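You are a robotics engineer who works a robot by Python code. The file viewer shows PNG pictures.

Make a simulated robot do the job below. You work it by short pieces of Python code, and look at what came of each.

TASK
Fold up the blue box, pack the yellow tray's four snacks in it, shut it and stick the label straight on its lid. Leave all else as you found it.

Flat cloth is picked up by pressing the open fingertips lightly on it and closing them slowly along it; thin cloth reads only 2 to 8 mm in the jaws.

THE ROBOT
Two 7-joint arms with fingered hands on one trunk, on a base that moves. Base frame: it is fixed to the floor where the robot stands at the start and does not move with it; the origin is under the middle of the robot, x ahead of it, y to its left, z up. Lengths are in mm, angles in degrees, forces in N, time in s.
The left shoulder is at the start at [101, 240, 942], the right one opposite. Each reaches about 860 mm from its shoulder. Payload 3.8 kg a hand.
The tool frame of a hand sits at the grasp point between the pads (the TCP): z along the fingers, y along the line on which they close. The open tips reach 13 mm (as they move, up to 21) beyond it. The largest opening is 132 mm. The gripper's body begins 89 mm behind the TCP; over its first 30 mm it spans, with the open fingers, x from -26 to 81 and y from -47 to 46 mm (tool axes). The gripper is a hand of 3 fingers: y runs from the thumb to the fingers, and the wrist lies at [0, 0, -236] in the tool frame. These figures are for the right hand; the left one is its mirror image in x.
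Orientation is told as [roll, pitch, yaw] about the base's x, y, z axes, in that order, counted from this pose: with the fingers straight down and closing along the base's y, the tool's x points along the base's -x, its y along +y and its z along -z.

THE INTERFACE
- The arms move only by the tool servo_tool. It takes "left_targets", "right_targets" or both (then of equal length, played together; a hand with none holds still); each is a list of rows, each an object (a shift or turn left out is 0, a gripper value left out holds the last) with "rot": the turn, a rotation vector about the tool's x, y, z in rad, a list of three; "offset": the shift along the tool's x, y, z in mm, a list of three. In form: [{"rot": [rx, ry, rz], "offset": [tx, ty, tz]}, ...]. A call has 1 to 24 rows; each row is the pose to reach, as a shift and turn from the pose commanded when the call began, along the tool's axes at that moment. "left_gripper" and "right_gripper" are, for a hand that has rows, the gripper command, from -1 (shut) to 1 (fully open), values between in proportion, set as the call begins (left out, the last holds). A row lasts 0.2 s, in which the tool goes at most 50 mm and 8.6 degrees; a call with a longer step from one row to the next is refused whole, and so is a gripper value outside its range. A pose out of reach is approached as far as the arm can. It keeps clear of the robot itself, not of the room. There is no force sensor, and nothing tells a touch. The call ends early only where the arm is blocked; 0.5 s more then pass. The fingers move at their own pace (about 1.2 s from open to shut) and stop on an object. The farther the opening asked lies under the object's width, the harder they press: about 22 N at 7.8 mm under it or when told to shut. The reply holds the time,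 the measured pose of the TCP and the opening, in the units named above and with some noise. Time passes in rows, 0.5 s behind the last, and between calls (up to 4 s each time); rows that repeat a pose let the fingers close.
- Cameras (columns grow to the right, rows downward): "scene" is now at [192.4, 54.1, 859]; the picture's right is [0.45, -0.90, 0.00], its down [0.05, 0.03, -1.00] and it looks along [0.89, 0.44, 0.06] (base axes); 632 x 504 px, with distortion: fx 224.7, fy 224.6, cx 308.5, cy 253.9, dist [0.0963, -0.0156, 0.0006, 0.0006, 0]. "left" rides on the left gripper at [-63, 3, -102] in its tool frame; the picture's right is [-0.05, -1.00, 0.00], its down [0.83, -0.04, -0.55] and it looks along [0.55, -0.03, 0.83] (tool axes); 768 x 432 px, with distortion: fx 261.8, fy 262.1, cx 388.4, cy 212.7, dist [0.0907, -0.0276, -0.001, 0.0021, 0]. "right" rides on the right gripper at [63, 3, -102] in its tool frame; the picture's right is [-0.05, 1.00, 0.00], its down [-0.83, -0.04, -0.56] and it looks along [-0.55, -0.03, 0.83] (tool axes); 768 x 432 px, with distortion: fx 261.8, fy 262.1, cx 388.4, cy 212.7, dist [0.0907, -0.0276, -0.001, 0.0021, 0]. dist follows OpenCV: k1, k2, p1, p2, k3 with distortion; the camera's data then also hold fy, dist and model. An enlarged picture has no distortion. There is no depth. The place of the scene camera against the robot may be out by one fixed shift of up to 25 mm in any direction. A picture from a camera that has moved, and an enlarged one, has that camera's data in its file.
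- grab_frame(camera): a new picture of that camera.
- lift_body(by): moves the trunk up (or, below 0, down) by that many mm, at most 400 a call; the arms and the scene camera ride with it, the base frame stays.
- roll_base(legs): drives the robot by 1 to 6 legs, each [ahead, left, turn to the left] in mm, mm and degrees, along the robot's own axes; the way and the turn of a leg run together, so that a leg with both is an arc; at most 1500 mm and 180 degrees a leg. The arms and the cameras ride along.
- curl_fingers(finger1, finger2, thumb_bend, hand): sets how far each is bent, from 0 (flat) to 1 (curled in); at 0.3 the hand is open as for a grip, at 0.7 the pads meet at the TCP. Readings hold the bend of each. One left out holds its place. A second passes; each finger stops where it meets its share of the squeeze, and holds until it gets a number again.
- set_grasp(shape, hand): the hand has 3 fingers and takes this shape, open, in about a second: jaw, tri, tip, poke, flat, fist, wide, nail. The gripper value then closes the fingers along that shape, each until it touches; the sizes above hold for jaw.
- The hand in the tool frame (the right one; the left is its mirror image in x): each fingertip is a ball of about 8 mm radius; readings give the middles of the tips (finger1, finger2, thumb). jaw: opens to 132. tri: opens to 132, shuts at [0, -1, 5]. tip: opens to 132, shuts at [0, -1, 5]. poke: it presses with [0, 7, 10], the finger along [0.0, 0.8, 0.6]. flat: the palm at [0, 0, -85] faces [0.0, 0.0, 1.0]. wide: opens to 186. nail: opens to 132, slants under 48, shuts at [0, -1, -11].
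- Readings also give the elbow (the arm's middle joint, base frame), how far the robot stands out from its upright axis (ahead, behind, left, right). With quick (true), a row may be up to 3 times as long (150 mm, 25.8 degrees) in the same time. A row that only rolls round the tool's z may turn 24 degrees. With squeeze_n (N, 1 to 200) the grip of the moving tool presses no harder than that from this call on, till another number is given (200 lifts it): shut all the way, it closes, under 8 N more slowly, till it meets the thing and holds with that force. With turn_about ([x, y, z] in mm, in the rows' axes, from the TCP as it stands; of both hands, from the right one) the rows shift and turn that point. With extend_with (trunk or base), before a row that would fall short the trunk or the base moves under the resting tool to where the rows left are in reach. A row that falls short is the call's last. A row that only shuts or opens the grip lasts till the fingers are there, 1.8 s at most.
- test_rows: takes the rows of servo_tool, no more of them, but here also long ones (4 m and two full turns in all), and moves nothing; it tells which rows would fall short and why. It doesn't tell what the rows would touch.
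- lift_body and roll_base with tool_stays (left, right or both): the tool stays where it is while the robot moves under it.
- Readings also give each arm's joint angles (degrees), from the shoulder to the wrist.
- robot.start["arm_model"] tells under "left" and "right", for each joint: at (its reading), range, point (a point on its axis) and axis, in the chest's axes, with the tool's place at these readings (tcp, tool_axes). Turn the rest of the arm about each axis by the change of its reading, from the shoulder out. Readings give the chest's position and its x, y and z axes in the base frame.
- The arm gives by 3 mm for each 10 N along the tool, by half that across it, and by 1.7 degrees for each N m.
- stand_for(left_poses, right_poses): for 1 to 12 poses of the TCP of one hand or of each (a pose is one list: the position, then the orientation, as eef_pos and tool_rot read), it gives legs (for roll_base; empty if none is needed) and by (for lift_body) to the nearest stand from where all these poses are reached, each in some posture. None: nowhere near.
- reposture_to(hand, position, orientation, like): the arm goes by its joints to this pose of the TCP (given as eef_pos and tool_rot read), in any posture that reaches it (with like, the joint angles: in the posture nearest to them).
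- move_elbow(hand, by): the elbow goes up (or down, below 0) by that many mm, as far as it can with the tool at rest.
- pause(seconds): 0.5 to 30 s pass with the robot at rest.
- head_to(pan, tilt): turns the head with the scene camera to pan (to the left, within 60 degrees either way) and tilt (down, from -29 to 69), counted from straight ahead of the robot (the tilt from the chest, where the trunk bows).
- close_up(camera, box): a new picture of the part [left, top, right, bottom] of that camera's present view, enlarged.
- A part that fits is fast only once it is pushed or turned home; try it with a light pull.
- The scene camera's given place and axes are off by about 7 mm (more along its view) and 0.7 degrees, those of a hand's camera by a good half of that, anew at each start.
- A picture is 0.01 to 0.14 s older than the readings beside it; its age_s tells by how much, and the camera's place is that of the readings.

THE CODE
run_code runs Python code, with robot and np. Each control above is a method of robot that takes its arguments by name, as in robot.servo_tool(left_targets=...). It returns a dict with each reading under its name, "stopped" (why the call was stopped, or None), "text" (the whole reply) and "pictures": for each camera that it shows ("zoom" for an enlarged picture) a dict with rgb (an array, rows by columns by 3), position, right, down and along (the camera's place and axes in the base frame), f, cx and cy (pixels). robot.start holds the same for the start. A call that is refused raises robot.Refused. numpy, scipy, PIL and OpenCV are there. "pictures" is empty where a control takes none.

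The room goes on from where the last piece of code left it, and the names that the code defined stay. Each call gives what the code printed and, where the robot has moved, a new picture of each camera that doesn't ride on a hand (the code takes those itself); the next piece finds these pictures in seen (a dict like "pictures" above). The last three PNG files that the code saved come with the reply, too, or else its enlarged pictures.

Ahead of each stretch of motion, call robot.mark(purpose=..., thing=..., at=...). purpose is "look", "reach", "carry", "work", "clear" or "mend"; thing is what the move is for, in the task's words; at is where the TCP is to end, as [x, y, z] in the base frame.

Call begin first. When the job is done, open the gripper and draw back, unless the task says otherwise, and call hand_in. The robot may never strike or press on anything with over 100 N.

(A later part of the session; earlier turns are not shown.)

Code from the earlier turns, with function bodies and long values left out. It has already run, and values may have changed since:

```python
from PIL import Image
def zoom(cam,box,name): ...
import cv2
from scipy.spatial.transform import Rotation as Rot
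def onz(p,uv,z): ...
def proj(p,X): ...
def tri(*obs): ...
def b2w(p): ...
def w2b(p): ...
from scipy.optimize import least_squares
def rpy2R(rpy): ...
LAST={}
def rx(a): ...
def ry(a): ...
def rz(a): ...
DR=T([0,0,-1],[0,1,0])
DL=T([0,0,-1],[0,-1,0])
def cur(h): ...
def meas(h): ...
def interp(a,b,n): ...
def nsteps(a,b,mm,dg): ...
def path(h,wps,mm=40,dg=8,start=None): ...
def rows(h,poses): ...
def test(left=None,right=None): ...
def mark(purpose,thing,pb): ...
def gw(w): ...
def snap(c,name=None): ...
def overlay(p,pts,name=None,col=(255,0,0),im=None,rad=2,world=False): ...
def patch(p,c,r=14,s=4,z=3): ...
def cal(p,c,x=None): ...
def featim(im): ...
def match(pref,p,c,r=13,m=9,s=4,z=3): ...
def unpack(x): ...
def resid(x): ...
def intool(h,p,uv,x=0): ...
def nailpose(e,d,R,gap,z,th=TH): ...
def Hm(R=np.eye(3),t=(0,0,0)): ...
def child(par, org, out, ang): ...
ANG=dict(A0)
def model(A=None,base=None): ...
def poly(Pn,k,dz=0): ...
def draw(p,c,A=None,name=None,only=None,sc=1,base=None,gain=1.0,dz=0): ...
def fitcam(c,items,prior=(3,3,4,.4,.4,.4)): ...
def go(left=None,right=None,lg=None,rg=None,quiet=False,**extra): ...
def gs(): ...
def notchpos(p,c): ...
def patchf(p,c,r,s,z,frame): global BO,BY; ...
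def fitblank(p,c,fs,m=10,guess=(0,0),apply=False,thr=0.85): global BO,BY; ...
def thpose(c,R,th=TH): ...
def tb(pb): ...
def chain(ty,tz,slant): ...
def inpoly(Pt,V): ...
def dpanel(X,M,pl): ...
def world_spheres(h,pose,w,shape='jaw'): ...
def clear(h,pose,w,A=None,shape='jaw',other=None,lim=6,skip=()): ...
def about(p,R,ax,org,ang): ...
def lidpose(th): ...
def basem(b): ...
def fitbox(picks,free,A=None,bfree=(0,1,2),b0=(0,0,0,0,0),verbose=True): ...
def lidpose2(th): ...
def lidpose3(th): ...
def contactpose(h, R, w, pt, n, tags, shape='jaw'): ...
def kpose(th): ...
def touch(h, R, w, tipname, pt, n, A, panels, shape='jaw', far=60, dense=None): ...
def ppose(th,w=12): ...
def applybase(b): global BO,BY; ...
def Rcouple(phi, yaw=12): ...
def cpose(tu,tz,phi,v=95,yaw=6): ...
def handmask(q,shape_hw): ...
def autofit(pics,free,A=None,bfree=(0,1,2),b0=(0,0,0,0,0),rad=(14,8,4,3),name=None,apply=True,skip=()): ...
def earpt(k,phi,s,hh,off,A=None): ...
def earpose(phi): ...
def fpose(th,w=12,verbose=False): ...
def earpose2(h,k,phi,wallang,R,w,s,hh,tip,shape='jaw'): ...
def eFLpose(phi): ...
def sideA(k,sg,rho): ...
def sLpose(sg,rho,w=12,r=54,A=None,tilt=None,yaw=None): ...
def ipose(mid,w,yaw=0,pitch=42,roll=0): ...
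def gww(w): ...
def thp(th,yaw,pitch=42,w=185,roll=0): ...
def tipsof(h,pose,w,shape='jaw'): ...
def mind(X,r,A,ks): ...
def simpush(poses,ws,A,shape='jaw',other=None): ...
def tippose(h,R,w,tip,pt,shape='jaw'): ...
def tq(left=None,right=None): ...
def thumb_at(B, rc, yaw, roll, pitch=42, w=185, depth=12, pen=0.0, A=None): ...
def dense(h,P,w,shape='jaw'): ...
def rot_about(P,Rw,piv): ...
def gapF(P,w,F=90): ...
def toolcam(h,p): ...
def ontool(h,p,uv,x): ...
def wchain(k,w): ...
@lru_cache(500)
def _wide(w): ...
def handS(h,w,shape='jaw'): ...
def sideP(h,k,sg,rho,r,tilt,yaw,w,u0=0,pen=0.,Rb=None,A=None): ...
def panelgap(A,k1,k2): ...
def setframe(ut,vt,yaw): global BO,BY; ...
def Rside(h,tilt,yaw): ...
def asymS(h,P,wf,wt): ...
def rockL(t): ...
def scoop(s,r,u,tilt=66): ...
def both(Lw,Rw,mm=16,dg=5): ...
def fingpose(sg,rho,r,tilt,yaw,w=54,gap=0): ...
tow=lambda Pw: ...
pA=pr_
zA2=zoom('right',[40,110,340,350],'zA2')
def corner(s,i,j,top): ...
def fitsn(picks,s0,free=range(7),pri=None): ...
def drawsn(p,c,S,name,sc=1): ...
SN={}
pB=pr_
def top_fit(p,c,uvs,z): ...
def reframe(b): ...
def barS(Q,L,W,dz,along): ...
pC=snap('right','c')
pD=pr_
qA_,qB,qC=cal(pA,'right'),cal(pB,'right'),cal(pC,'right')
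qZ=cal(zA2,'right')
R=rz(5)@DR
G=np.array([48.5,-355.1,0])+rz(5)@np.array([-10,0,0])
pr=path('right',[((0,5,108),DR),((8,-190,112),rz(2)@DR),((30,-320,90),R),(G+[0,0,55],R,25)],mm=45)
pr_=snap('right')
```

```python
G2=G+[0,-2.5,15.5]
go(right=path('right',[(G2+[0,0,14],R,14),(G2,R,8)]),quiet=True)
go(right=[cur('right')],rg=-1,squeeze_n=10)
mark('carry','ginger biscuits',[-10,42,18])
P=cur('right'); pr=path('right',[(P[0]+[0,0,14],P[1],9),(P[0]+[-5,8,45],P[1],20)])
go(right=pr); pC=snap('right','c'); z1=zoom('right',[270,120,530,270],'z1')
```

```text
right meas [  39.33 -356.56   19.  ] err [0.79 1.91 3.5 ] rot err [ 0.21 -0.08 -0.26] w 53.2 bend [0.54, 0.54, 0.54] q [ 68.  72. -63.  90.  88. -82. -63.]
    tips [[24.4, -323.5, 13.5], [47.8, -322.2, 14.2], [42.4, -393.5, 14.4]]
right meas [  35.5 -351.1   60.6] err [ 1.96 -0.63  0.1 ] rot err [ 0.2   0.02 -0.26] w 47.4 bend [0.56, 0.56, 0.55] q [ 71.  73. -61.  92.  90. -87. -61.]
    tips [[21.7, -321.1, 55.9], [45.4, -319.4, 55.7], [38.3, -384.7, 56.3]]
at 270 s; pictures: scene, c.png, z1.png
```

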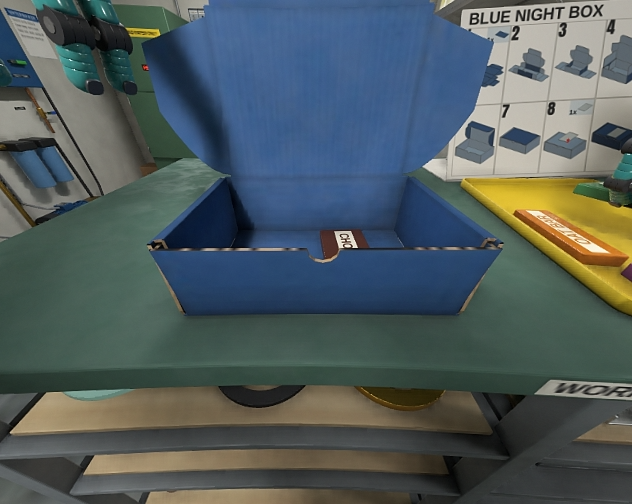

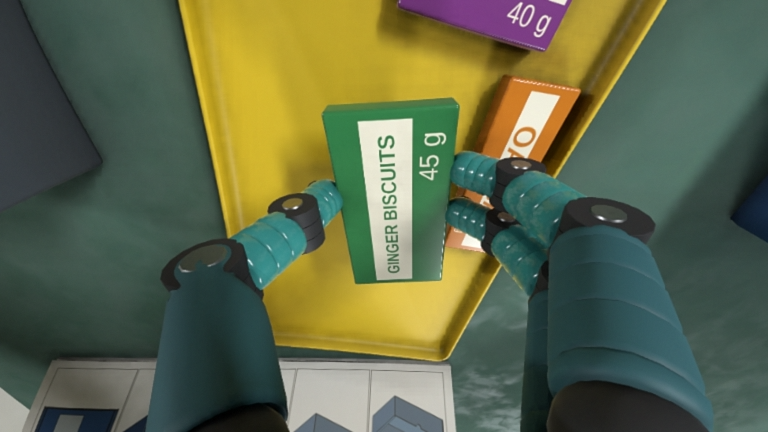

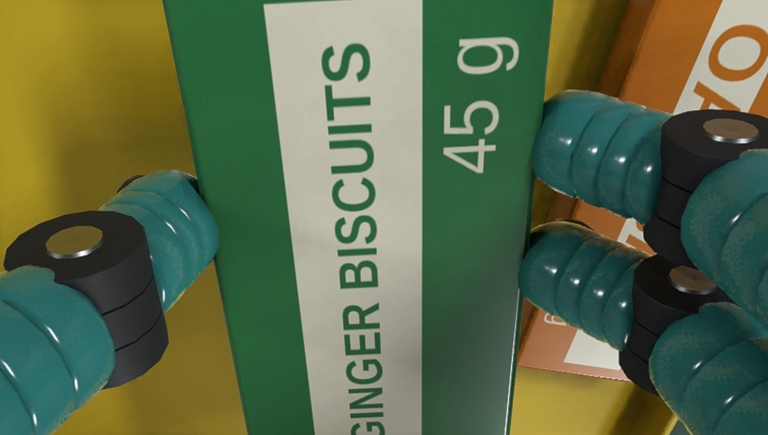

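```python
def heldpose(p,uvs,L,W,h='right'):
    q=cal(p,h); P,R=meas(h); C=np.array([[1,-1],[1,1],[-1,1],[-1,-1]])*[L/2,W/2]
    def f(x):
        Rr=Rot.from_rotvec(x[3:]).as_matrix(); X=(np.c_[C,np.zeros(4)]@Rr.T+x[:3])@R.T+P
        return (proj(q,b2w(X))-np.array(uvs)).ravel()
    o=least_squares(f,np.array([0,0,2,0,0,0.])); print('top centre in tool',o.x[:3].round(1),'rot',np.degrees(o.x[3:]).round(1),'res',np.abs(o.fun).max().round(1)); return o.x
x=heldpose(pC,[(323,111),(459,105),(442,281),(355,283)],98,51); print(LAST['right_fingertips'])
pC2=snap('right','c'); print(np.abs(pC2['rgb'][100:290,320:460].astype(int)-pC['rgb'][100:290,320:460]).mean())
```

```text
top centre in tool [-9.3  0.7  3.8] rot [-0.9  1.3 -0. ] res 0.6
[[11.3, 31.0, 4.8], [-12.5, 30.8, 5.0], [0.0, -33.7, 4.2]]
11.140739348370927
at 270 s; pictures: c.png
```

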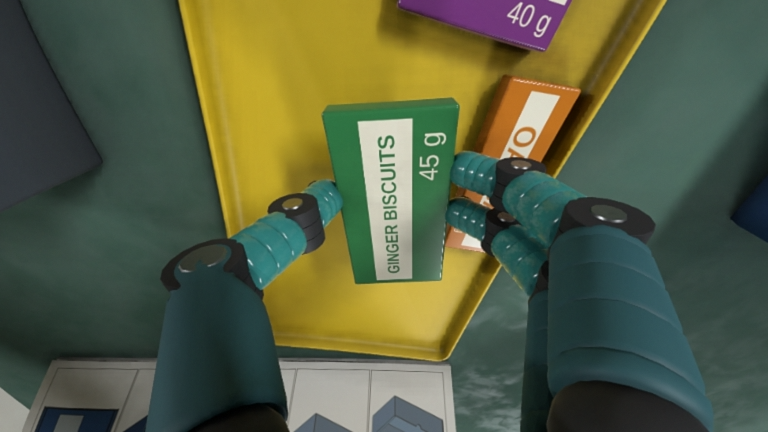

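```python
pr=path('right',[((15,-255,100),rz(3)@DR),((-6,-130,108),DR),((-9,5,100),DR),((-9.5,41,72),DR),((-9.5,42.5,30),DR,22),((-9.5,42.5,18),DR,7)],mm=48)
print(len(pr),tq(right=pr),[(Q[0].round().tolist(),c) for Q in pr for c in [clear('right',Q,48,lim=6)] if c])
go(right=pr)
pr_=snap('right'); x=heldpose(pr_,[(323,111),(459,105),(442,281),(355,283)],98,51)
```

```text
14 every row is in reach [([-10.0, 42.0, 30.0], {'eFL:f1': 4, 'r1L:f1': 3, 'r1L:f2': 3, 'r2L:f1': 1, 'r2L:f2': 1}), ([-10.0, 42.0, 24.0], {'eFL:f1': 3, 'eBL:f2': 6, 'r1L:f1': 4, 'r1L:f2': 4, 'r2L:f1': 1, 'r2L:f2': 1}), ([-10.0, 42.0, 18.0], {'base:f1_tip': 2, 'base:f2_tip': 2, 'base:th_tip': 1, 'eFL:f1': 3, 'eBL:f2': 5, 'r2L:f1': 1, 'r2L:f2': 1, 'table:f1_tip': 6, 'table:f2_tip': 6, 'table:th_tip': 5})]
right meas [-9.82 42.53 19.  ] err [-0.32  0.03  1.  ] rot err [ 0.    0.   -0.06] w 47.4 bend [0.56, 0.56, 0.55] q [ 87.  23. -72.  85.  81. -88. -12.]
    tips [[-21.1, 73.5, 14.2], [2.7, 73.3, 14.0], [-9.5, 8.7, 15.5]]
top centre in tool [-9.9 -0.3  3.7] rot [-1.1  1.3 -0.1] res 0.6
at 273 s; pictures: scene, right.png
```

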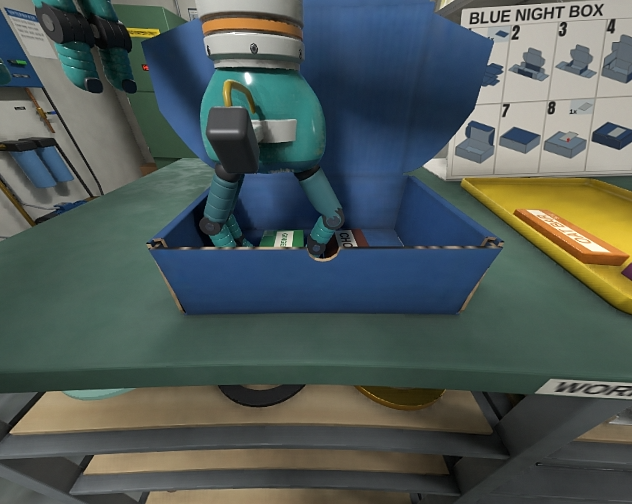

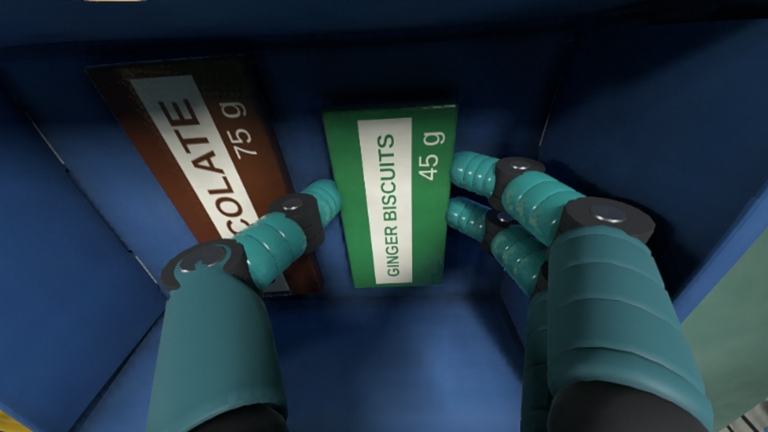

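```python
P=cur('right'); P1=(P[0]+[0,-2,0.5],DR)
mark('clear','ginger biscuits',P1[0]+[0,0,80])
go(right=[P1,P1]+path('right',[(P1[0]+[0,-2,30],DR,18),(P1[0]+[0,-12,82],DR)],mm=30,start=P1),rg=gww(56),quiet=True)
s=SN['raisins']; R=rz(s[2]-90)@DR; G=np.array([s[0],s[1],0])
pr=path('right',[((-25,-170,108),rz(-6)@DR),((-48,-290,90),R),(G+[0,0,58],R,25)],mm=45)
print(len(pr),tq(right=pr),[c for c in (clear('right',Q,80,lim=8) for Q in pr) if c])
mark('reach','raisins',G+[0,0,16])
go(right=pr,rg=gww(80))
pr_=snap('right'); drawsn(pr_,'right',[SN[k] for k in('oat','raisins')],'b',1.5)
```

```text
10 every row is in reach []
right meas [ -51.78 -313.44   57.2 ] err [ 0.22 -0.64 -0.8 ] rot err [ 0.27 -0.16  0.04] w 78.3 bend [0.46, 0.46, 0.47] q [ 66.  82. -60. 116.  90. -84. -29.]
    tips [[-53.1, -264.0, 52.1], [-29.3, -269.5, 52.5], [-62.2, -361.1, 52.7]]
at 277 s; pictures: scene, right.png, b.png
```

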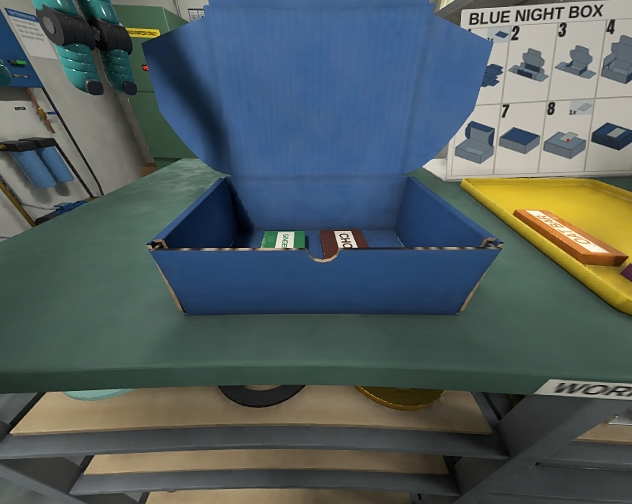

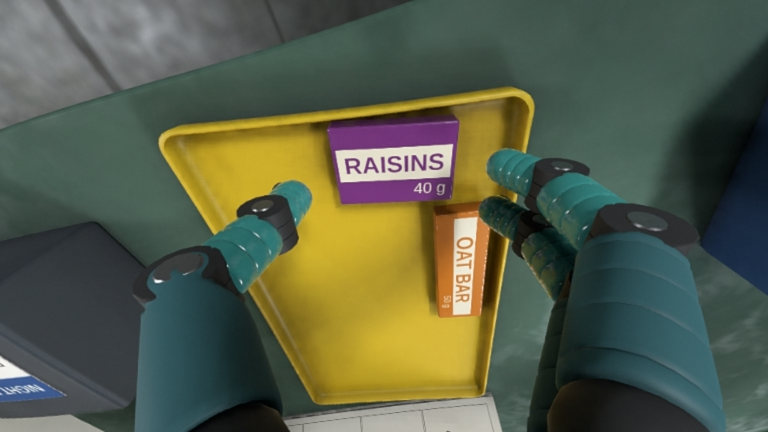

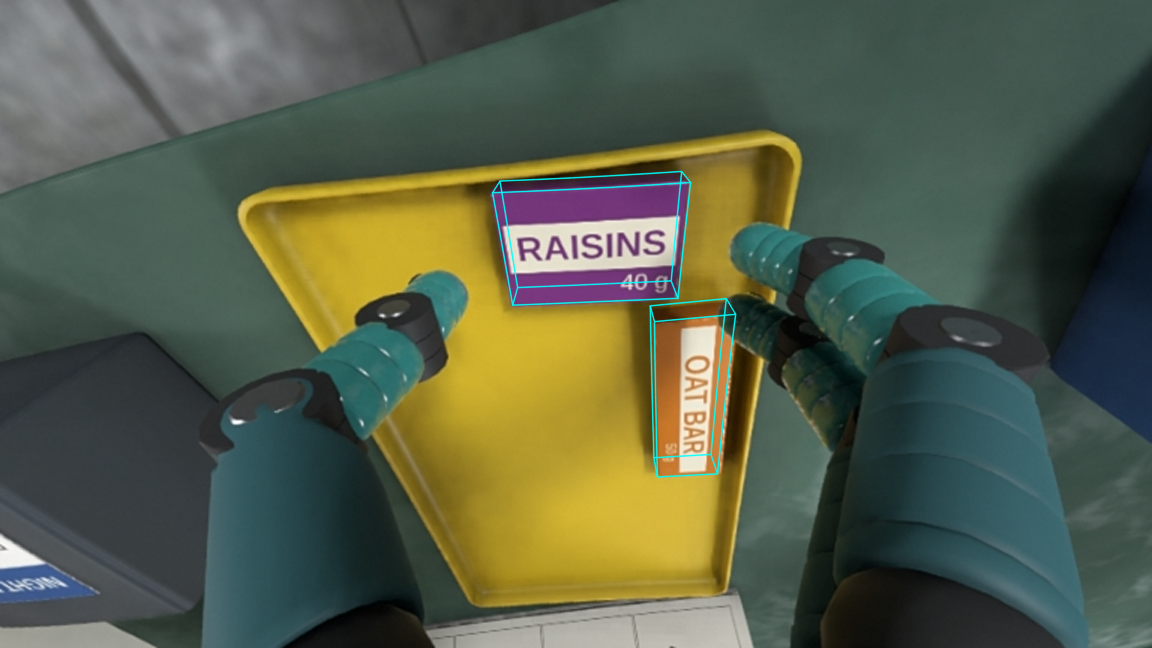

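```python
G2=G+[-0.5,0,16]
go(right=path('right',[(G2+[0,0,14],R,14),(G2,R,8)]),quiet=True)
go(right=[cur('right')],rg=-1,squeeze_n=10)
mark('carry','raisins',[-24,-36,27])
P=cur('right'); go(right=path('right',[(P[0]+[0,0,14],P[1],9),(P[0]+[3,8,45],P[1],20)])); pC=snap('right','c')
```

```text
right meas [ -51.17 -312.22   18.1 ] err [1.33 0.58 2.1 ] rot err [ 0.42 -0.4   0.14] w 72.8 bend [0.47, 0.49, 0.48] q [ 62.  80. -62. 115.  86. -80. -28.]
    tips [[-53.5, -265.5, 13.1], [-30.2, -272.7, 13.4], [-60.8, -356.5, 13.9]]
right meas [ -49.86 -305.32   60.3 ] err [-0.36 -0.52 -0.7 ] rot err [ 0.2  -0.04  0.14] w 61.0 bend [0.51, 0.57, 0.49] q [ 68.  81. -61. 116.  91. -84. -28.]
    tips [[-53.2, -264.1, 54.9], [-31.8, -277.7, 56.3], [-58.3, -347.1, 55.4]]
at 281 s; pictures: scene, c.png
```

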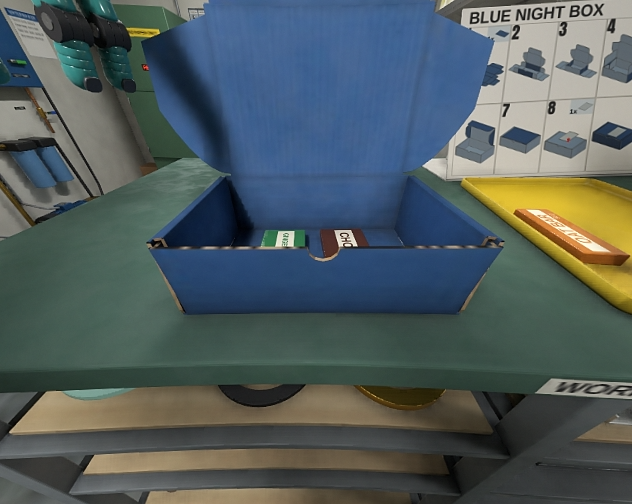

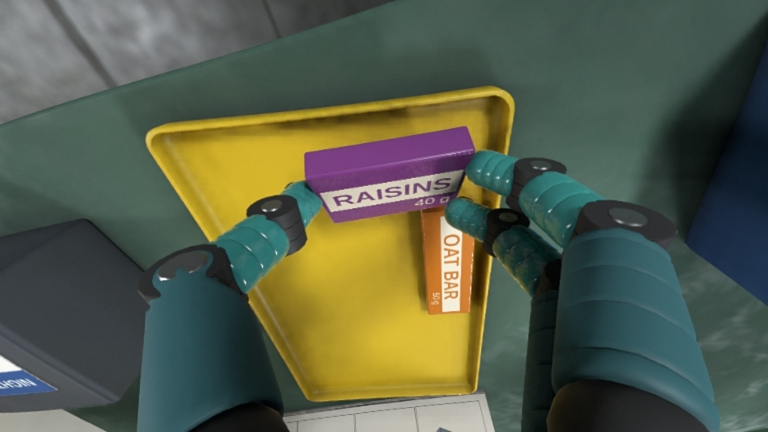

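```python
z1=zoom('right',[270,100,530,250],'z1')
x=heldpose(pC,[(306,177),(475,151),(455,203),(334,222)],46,68.5); print(LAST['right_fingertips'])
Rr=Rot.from_rotvec(x[3:]).as_matrix()
for t in LAST['right_fingertips']: print(((np.array(t)-x[:3])@Rr).round(1))
```

```text
top centre in tool [-1.  -1.2  7.8] rot [ 6.5 31.  -2.5] res 0.2
[[12.1, 39.5, 5.5], [-11.7, 30.9, 4.1], [-0.8, -42.6, 4.8]]
[11.9 41.2 -0.1]
[ -7.7  30.8 -12.4]
[  2.2 -41.3   2.5]
at 281 s; pictures: z1.png
```

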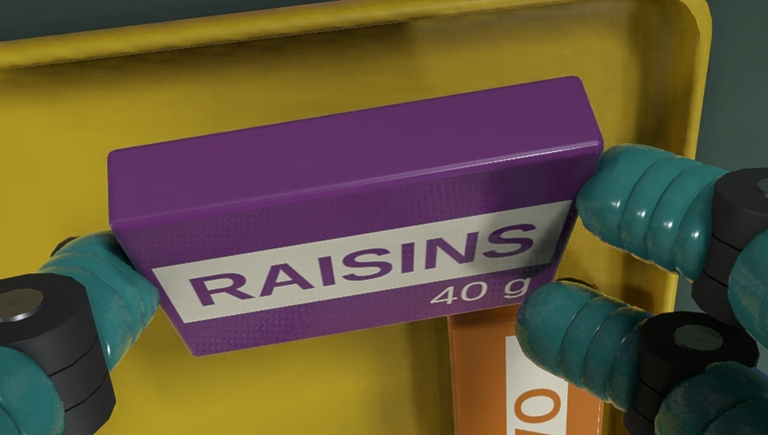

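```python
mark('mend','raisins',G2)
go(right=path('right',[(G2+[-1,1,18],R,11)]),quiet=True)
go(right=[cur('right'),cur('right')],rg=gww(84))
pr_=snap('right'); drawsn(pr_,'right',[SN[k] for k in('oat','raisins')],'b',1.5)
```

```text
right meas [ -53.52 -312.1    34.2 ] err [-0.02 -0.3   0.2 ] rot err [ 0.15 -0.24 -0.06] w 84.9 bend [0.44, 0.43, 0.44] q [ 65.  81. -62. 116.  88. -81. -28.]
    tips [[-54.9, -260.5, 29.4], [-30.1, -263.1, 30.0], [-65.0, -361.2, 30.7]]
at 283 s; pictures: scene, right.png, b.png
```

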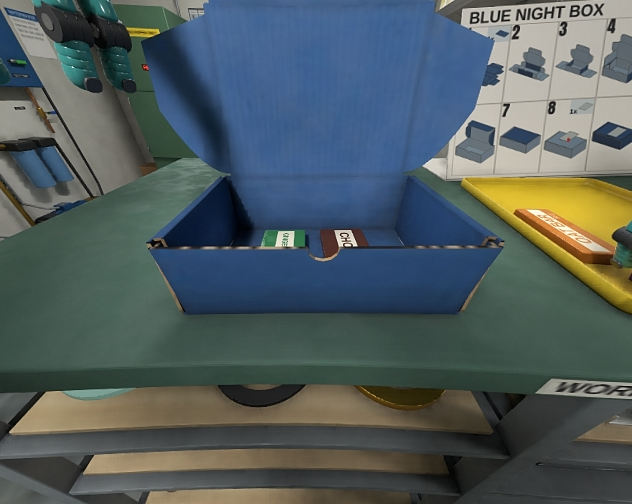

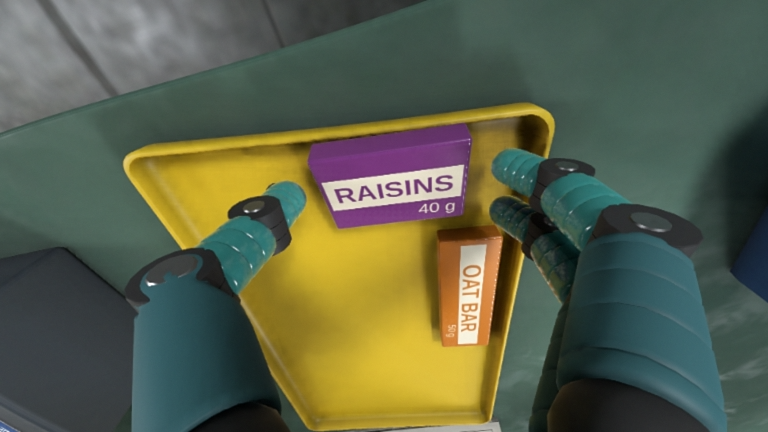

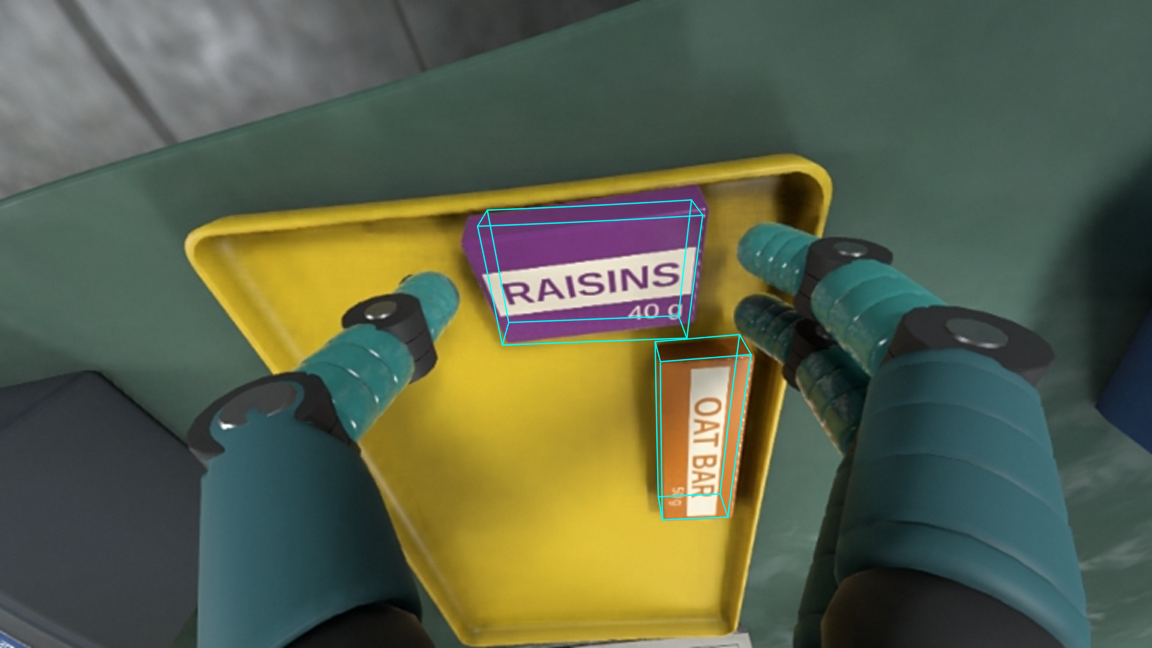

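```python
pr_=snap('right'); z1=zoom('right',[270,100,530,250],'z1')
print(pr_.get('age_s'))
```

```text
0.043
at 283 s; pictures: right.png, z1.png
```

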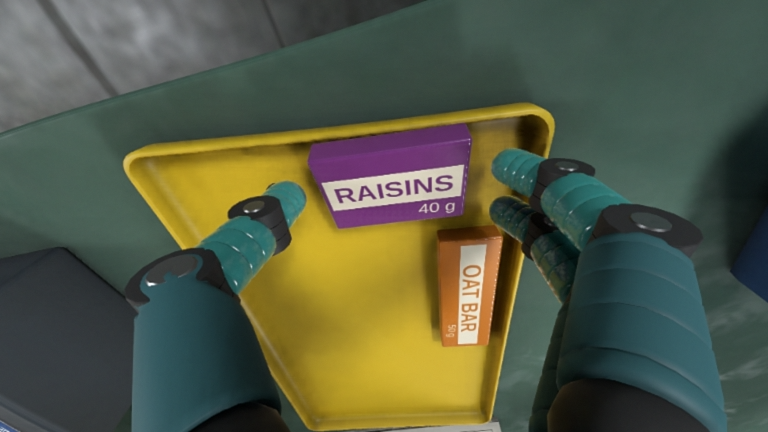

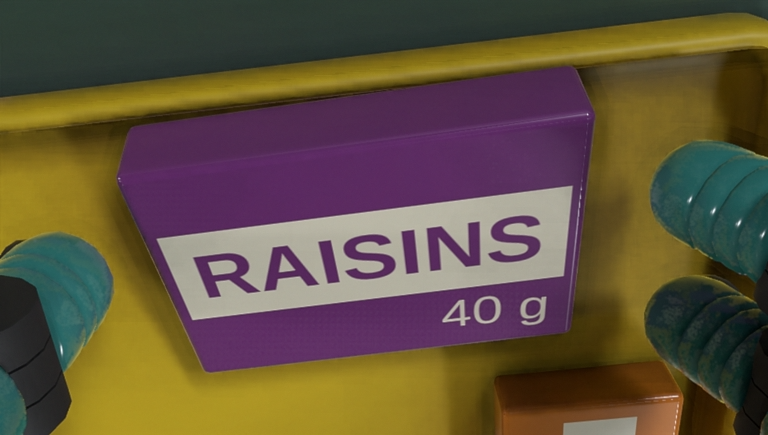

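```python
x=heldpose(z1,[(117,180),(595,111),(570,332),(207,373)],46,68.5)
P,Rm_=meas('right'); Rr=Rot.from_rotvec(x[3:]).as_matrix(); c=P+Rm_@x[:3]; Ro=Rm_@Rr; print(c.round(1),Ro.round(3))
for i in (1,-1):
    for j in (1,-1): print(i,j,(c+Ro@[i*23,j*34.25,0]).round(1),(c+Ro@[i*23,j*34.25,15]).round(1))
q=cal(pr_,'right'); print([w2b(onz(q,uv,879.1+20)).round() for uv in [(300,137),(400,126),(480,114)]])
```

```text
top centre in tool [ 1.9 -0.2  8.2] rot [ 0.9 14.2 -5.6] res 1.6
[ -55.3 -311.9   26. ] [[-0.96  0.12 -0.24]
 [ 0.12  0.99  0.03]
 [ 0.24  0.   -0.97]]
1 1 [ -73.3 -275.2   31.6] [ -76.9 -274.7   17. ]
1 -1 [ -81.7 -343.1   31.6] [ -85.3 -342.7   17. ]
-1 1 [ -29.  -280.6   20.5] [ -32.6 -280.1    5.9]
-1 -1 [ -37.4 -348.6   20.4] [ -41.  -348.1    5.9]
[array([ -90., -346.,   20.]), array([ -83., -302.,   20.]), array([ -78., -269.,   20.])]
at 283 s; pictures: none, as the robot has not moved
```

```python
Rg=Rot.from_matrix(Ro).as_matrix(); G3=c+Rg@[0,0,3.3]
pr=path('right',[(G3,Rg,8)],dg=5); print(len(pr),tq(right=pr))
go(right=pr,rg=gww(79),quiet=True)
go(right=[cur('right')]*5,rg=-1,squeeze_n=12)
pC=snap('right','c')
```

```text
4 every row is in reach
right meas [ -55.93 -312.89   24.  ] err [ 0.21 -1.12  1.19] rot err [-0.26 -0.28  0.2 ] w 64.7 bend [0.5, 0.51, 0.5] q [ 67.  74. -64. 102.  97. -91. -41.]
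    tips [[-64.0, -271.8, 21.6], [-40.7, -273.5, 16.2], [-62.6, -354.4, 20.6]]
at 286 s; pictures: scene, c.png
```

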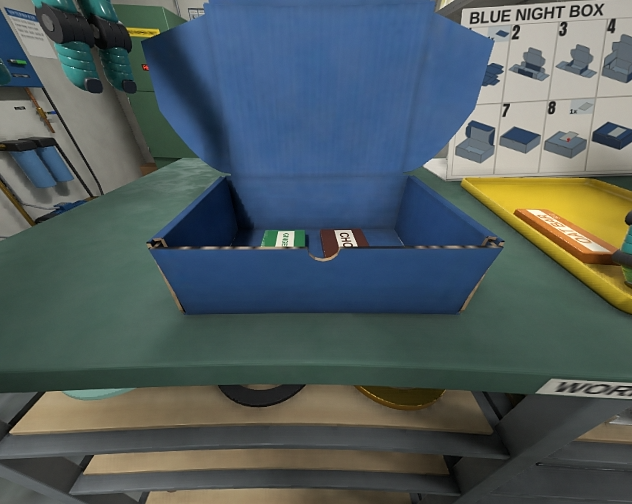

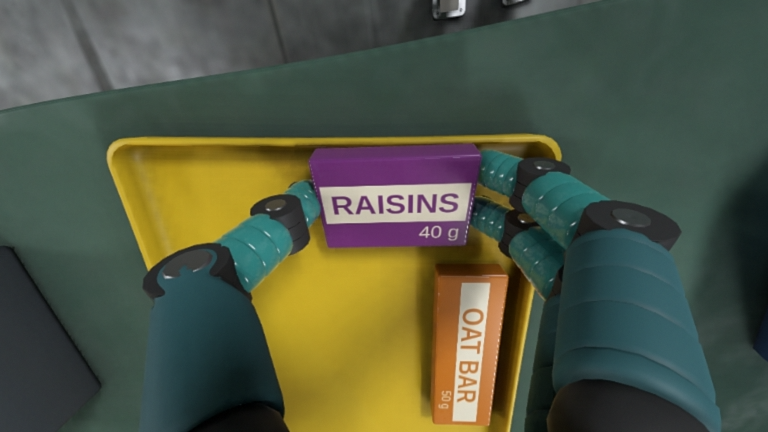

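```python
x=heldpose(pC,[(309,166),(481,160),(465,246),(328,247)],46,68.5)
P=cur('right'); zt=11.2+x[2]+15
mark('carry','raisins',[-24,-35,zt])
pr=path('right',[(P[0]+[2,0,14],P[1],14),((-45,-285,80),rz(-5)@ry(6)@DR),((-30,-180,108),DR),((-24,-60,104),DR),((-23,-35,72),DR),((-23,-35,zt+11),DR,22),((-23,-35,zt-0.5),DR,7)],mm=45)
print(len(pr),tq(right=pr),[(Q[0].round().tolist(),c) for Q in pr for c in [clear('right',Q,65,lim=6)] if c])
go(right=pr)
pr_=snap('right')
```

```text
top centre in tool [-2.5  0.5 -1.4] rot [-1.2  3.1  0.7] res 0.7
15 every row is in reach [([-23.0, -35.0, 36.0], {'r1R:th': 5, 'r2R:th': 4}), ([-23.0, -35.0, 30.0], {'r1R:th': 4, 'r2R:th': 2}), ([-23.0, -35.0, 24.0], {'r1R:th': 4, 'r2R:th': 2})]
right meas [-21.71 -35.7   24.1 ] err [ 1.29 -0.7  -0.18] rot err [-0.    0.1   0.04] w 64.7 bend [0.5, 0.51, 0.5] q [ 82.  36. -70.  99.  82. -90. -12.]
    tips [[-33.7, 4.2, 18.8], [-9.7, 5.2, 19.1], [-22.5, -77.7, 20.3]]
at 290 s; pictures: scene, right.png
```

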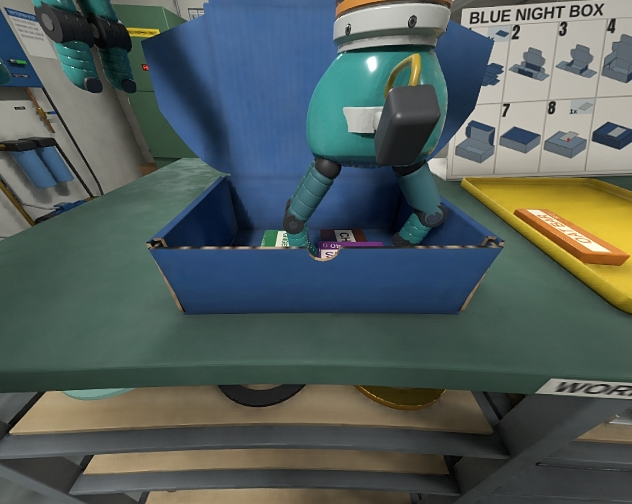

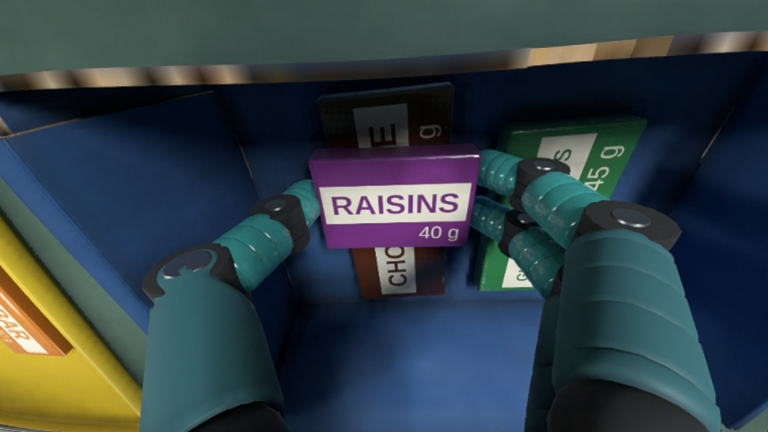

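```python
P=cur('right'); P1=(P[0]+[0,1.5,0.5],DR)
mark('clear','raisins',P1[0]+[0,0,75])
go(right=[P1,P1]+path('right',[(P1[0]+[0,1,30],DR,18),(P1[0]+[0,-3,78],DR)],mm=30,start=P1),rg=gww(74),quiet=True)
s=SN['oat']; R=rz(s[2]+90)@DR; G=np.array([s[0],s[1],0])
pr=path('right',[((-18,-130,112),rz(24)@DR),((10,-245,104),rz(60)@DR),(G+[0,0,62],R,25)],mm=45,dg=8.4)
print(len(pr),tq(right=pr),[c for c in (clear('right',Q,120,lim=8) for Q in pr) if c])
mark('reach','oat bar',G+[0,0,16])
go(right=pr,rg=gww(122))
pr_=snap('right'); drawsn(pr_,'right',[SN[k] for k in('oat',)],'b',1.5)
```

```text
11 every row is in reach []
right meas [  42.21 -289.02   60.8 ] err [-3.09 -1.72 -1.2 ] rot err [-0.07  0.21  0.04] w 122.7 bend [0.33, 0.33, 0.33] q [  75.   67.  -63.   93.   89.  -89. -129.]
    tips [[-27.7, -289.7, 56.0], [-25.4, -266.5, 54.5], [111.3, -299.6, 55.0]]
at 294 s; pictures: scene, right.png, b.png
```

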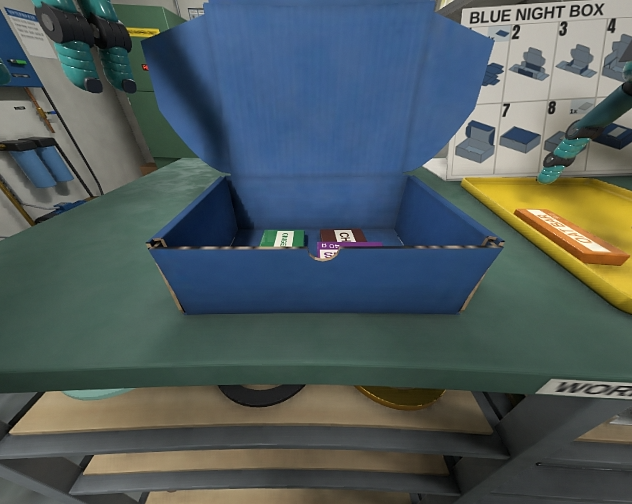

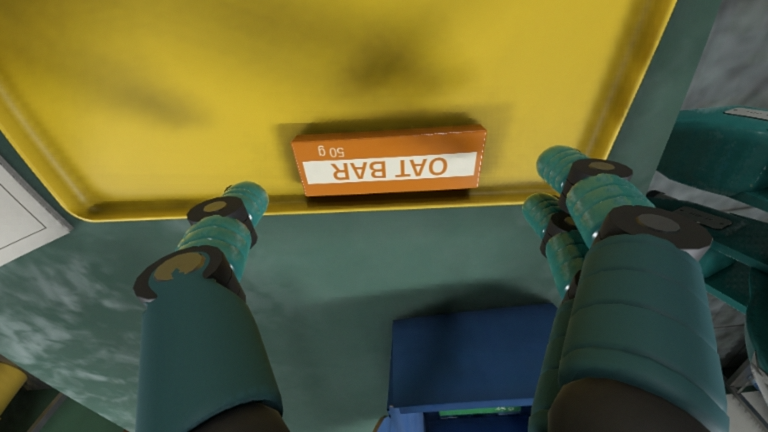

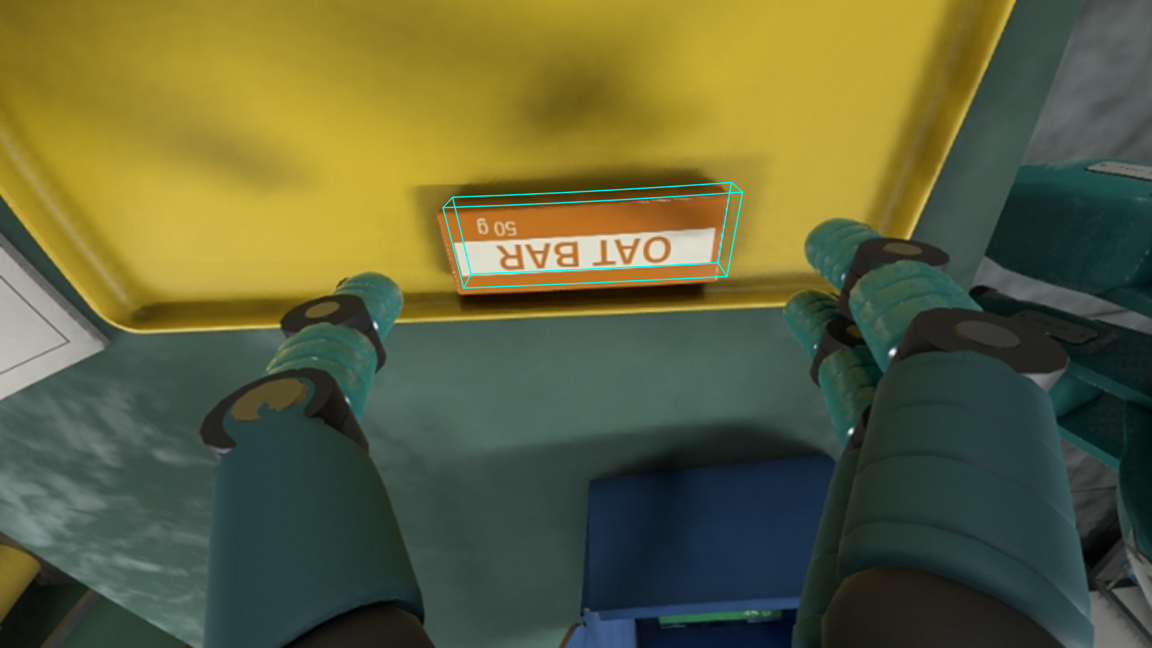

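```python
z1=zoom('right',[270,100,510,235],'z1')
X=top_fit(pr_,'right',[(292,143),(487,130),(478,187),(307,197)],17.4); print(X.mean(0).round(1),np.linalg.norm(np.diff(np.vstack([X,X[:1]]),axis=0),axis=1).round(1),np.degrees(np.arctan2(*(X[0]-X[1]+X[3]-X[2])[[1,0]])))
def tcp_from_pic(p,h):
    sx=1 if h=='right' else -1
    Ct=np.array([[-0.05*1,1.0,0.0],[-0.83,-0.04,-0.56],[-0.55,-0.03,0.83]]) 
    R=rpy2R(LAST[h+'_tool_rot']); return w2b(np.array(p['position'])-R@np.array([63*sx,3,-102.]))
print(tcp_from_pic(pr_,'right').round(1),cur('right')[0],tcp_from_pic(z1,'right').round(1))
```

```text
[[99.7, -310.3, 17.4], [-7.8, -295.1, 17.4], [-2.7, -260.4, 17.4], [104.8, -275.5, 17.4]]
[  48.5 -285.3   17.4] [108.6  35.  108.6  35.1] -8.048940939682822
[  43.9 -287.2   61.5] [  45.3 -287.3   62. ] [  43.9 -287.2   61.5]
at 294 s; pictures: z1.png
```

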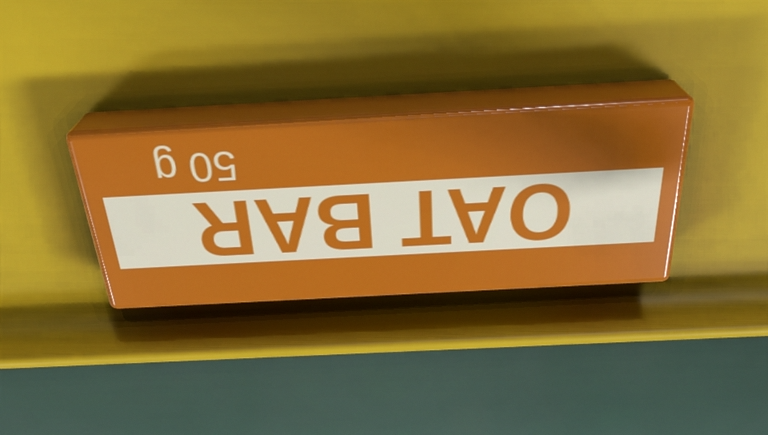

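```python
R=rz(81.8)@DR; G2=np.array([49.3,-285.8,16.5])
go(right=path('right',[(G2+[0,0,16],R,16),(G2,R,8)]),quiet=True)
go(right=[cur('right')]*6,rg=-1,squeeze_n=12)
pC=snap('right','c')
```

```text
right meas [  48.18 -284.6    17.5 ] err [-1.12  1.2   1.  ] rot err [-0.28  0.14 -0.16] w 103.1 bend [0.39, 0.39, 0.38] q [  71.   64.  -64.   91.   85.  -86. -130.]
    tips [[-11.9, -287.4, 12.0], [-9.0, -264.3, 13.2], [109.5, -293.2, 13.7]]
at 296 s; pictures: scene, c.png
```

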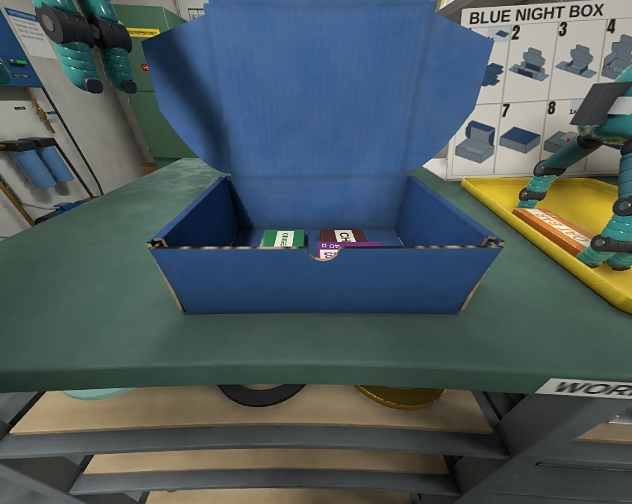

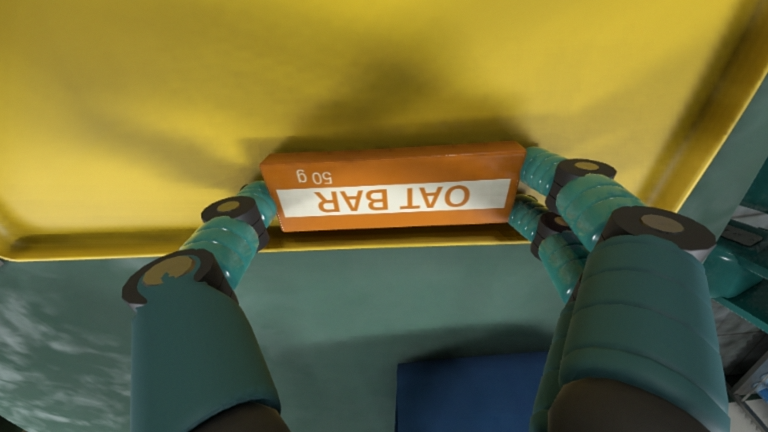

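```python
def lidA(th,back=None):
    back=ANG['back'] if back is None else back; return {'back':back,'lid':th+90-back}
def dustP(h,th,e,t=18,s0=34,h0=108,back=None,off=0):
    k='dL' if h=='left' else 'dR'; sg=1 if h=='left' else -1; A={**lidA(th,back),'dL':e,'dR':e}; Pn=model(A); M=Pn[k][0]
    sd=M[:3,0]; m=M[:3,2]; hd=Pn['lid'][0][:3,0]; z=-hd*np.cos(np.radians(t))-sd*np.sin(np.radians(t)); R=np.c_[np.cross(m,z),m,z]
    return (M[:3,3]+sd*s0+hd*h0-z*(4.7+off),R),A
print(model()['lid'][0].round(2)); th0=ANG['back']+ANG['lid']-90; print(th0)
for th,e in [(th0,5),(th0,45),(th0,92),(15,92),(45,92),(55,92)]:
    (L,A),(Rr_,_)=dustP('left',th,e),dustP('right',th,e)
    print(th,e,L[0].round(),(L[0]-236*L[1][:,2]).round(),clear('left',L,8,A,lim=10,other=dense('right',Rr_,8),skip=('dL',)))
LW=dustP('left',th0,ANG['dL'],off=45)[0]
P=cur('left'); plw=path('left',[((60,195,225),rz(-55)@rx(-8)@DL),LW],mm=25,dg=6)
print([c for c in (clear('left',Q,70,lim=8) for Q in plw) if c])
seqL=[dustP('left',th,e)[0] for th,e in [(th0,7),(th0,35),(th0,65),(th0,92),(10,92),(30,92),(45,92),(55,92)]]
print(len(plw),tq(left=plw[::3]+[LW]+seqL))
seqR=[dustP('right',th,e)[0] for th,e in [(th0,3),(th0,35),(th0,65),(th0,92),(10,92),(30,92),(45,92),(55,92)]]
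RW=dustP('right',th0,3,off=45)[0]
print(tq(right=[((cur('right')[0]+[0,0,120]),cur('right')[1]),RW]+seqR))
```

```text
[[ 0.21  0.   -0.98 82.21]
 [ 0.    1.    0.    0.  ]
 [ 0.98  0.    0.21 72.47]
 [ 0.    0.    0.    1.  ]]
-11.851003508573513
-11.851003508573513 5 [102. 139. 183.] [142. 212. 404.] {}
-11.851003508573513 45 [ 81. 129. 188.] [ 76. 181. 418.] {}
-11.851003508573513 92 [ 71. 103. 190.] [ 45. 100. 424.] {}
15 92 [ 19. 103. 172.] [-110.  100.  370.] {}
45 92 [-22. 103. 127.] [-233.  100.  234.] {}
55 92 [-30. 103. 108.] [-256.  100.  177.] {}
[]
11 every row is in reach
every row is in reach
at 296 s; pictures: scene
```

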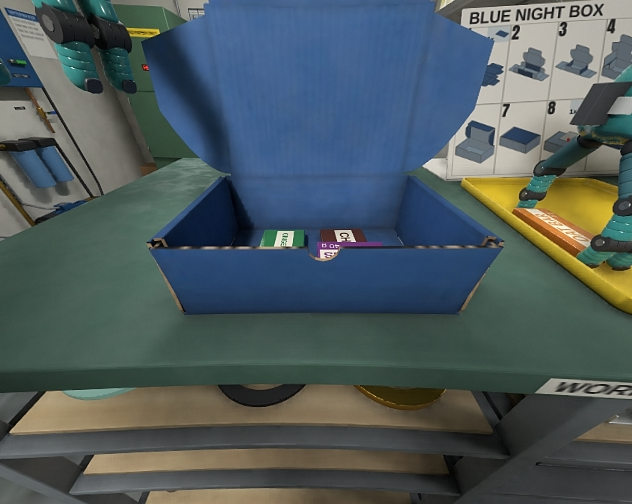

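```python
P=cur('right'); zt=27.2
pr=path('right',[(P[0]+[0,-2,14],P[1],9),(P[0]+[-8,0,55],rz(74)@DR,25),((15,-200,112),rz(35)@DR),((12,-70,110),rz(5)@DR),((22,2,84),DR),((25,3,zt+12),DR,22),((25,3,zt),DR,7)],mm=42,dg=8.4)
for Q in pr:
    c=clear('right',Q,104,lim=7,skip=('table',)); X=barS(Q,109,35,13,'y'); d=min(dpanel(X,*v).min() for k,v in model().items())
    if c or d<12: print(Q[0].round(),c,round(d))
print(len(pr),tq(left=plw,right=pr))
mark('carry','oat bar',[25,3,zt])
go(right=pr[:4],quiet=True); print(LAST['right_grip_width'],LAST['right_bend']); assert LAST['right_grip_width']>101
go(left=plw,right=pr[4:],lg=gw(36))
pr_=snap('right'); pl_=snap('left')
```

```text
[25.  3. 27.] {} 11
20 every row is in reach
102.5 [0.39, 0.39, 0.38]
left meas [107.67 152.33 225.4 ] err [-0.25 -0.63 -0.32] rot err [-0.    0.06  0.17] w 35.2 bend [0.59, 0.59, 0.59] q [  96.   45.  -58.   56.  107. -104. -133.]
    tips [[80.2, 158.7, 223.4], [84.2, 137.0, 229.7], [132.9, 154.6, 216.6]]
right meas [26.24  4.63 27.6 ] err [1.24 1.63 0.4 ] rot err [0.4  0.   0.04] w 102.1 bend [0.4, 0.39, 0.38] q [ 86.  28. -70.  82.  82. -90. -20.]
    tips [[14.0, 62.7, 23.1], [38.0, 64.2, 23.7], [26.7, -57.2, 23.5]]
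at 301 s; pictures: scene, right.png, left.png
```

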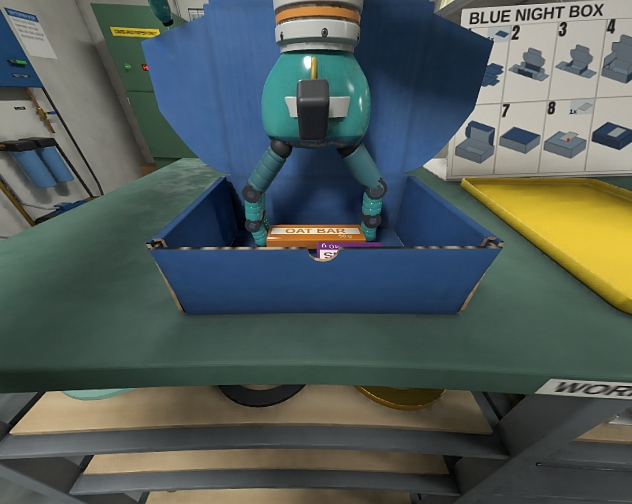

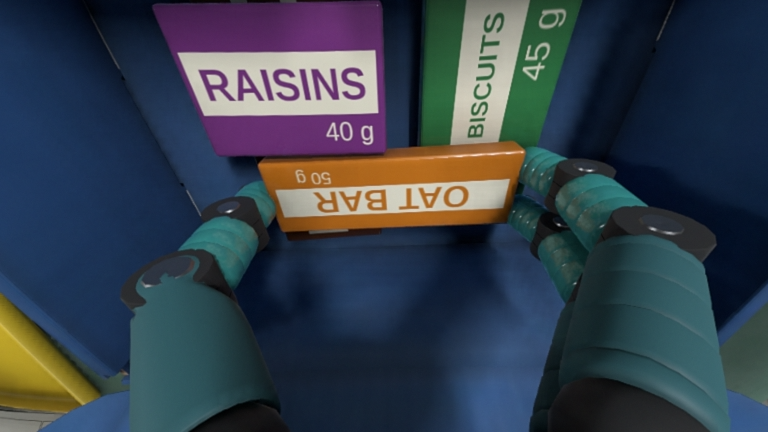

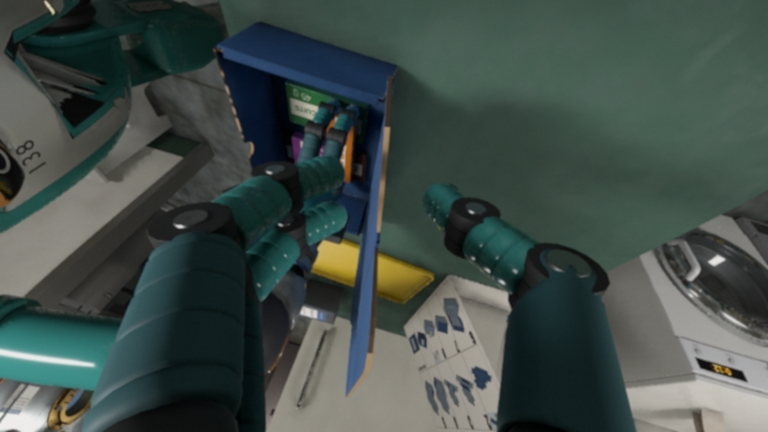

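```python
ps=gs(); a,b=autofit([(ps,'scene'),(pl_,'left')],['front','back','lid','tuck','dL','dR'],apply=False)
draw(pl_,'left',a,name='l',sc=2,base=basem(b),only=['lid','tuck','dL','dR','back','front','sL','r1L'],gain=1.3); z1=zoom('left',[300,40,470,400],'z1'); draw(z1,'left',a,name='z1o',base=basem(b),only=['lid','tuck','dL','back','sL'],gain=1.3);
```

```text
{'front': 86.8, 'back': 83.5, 'lid': -4.5, 'tuck': 1.4, 'dL': 5.4, 'dR': -1.0} base [-0.16  0.01  0.07  0.    0.  ] n 471 median res 0.81
at 301 s; pictures: l.png, z1.png, z1o.png
```

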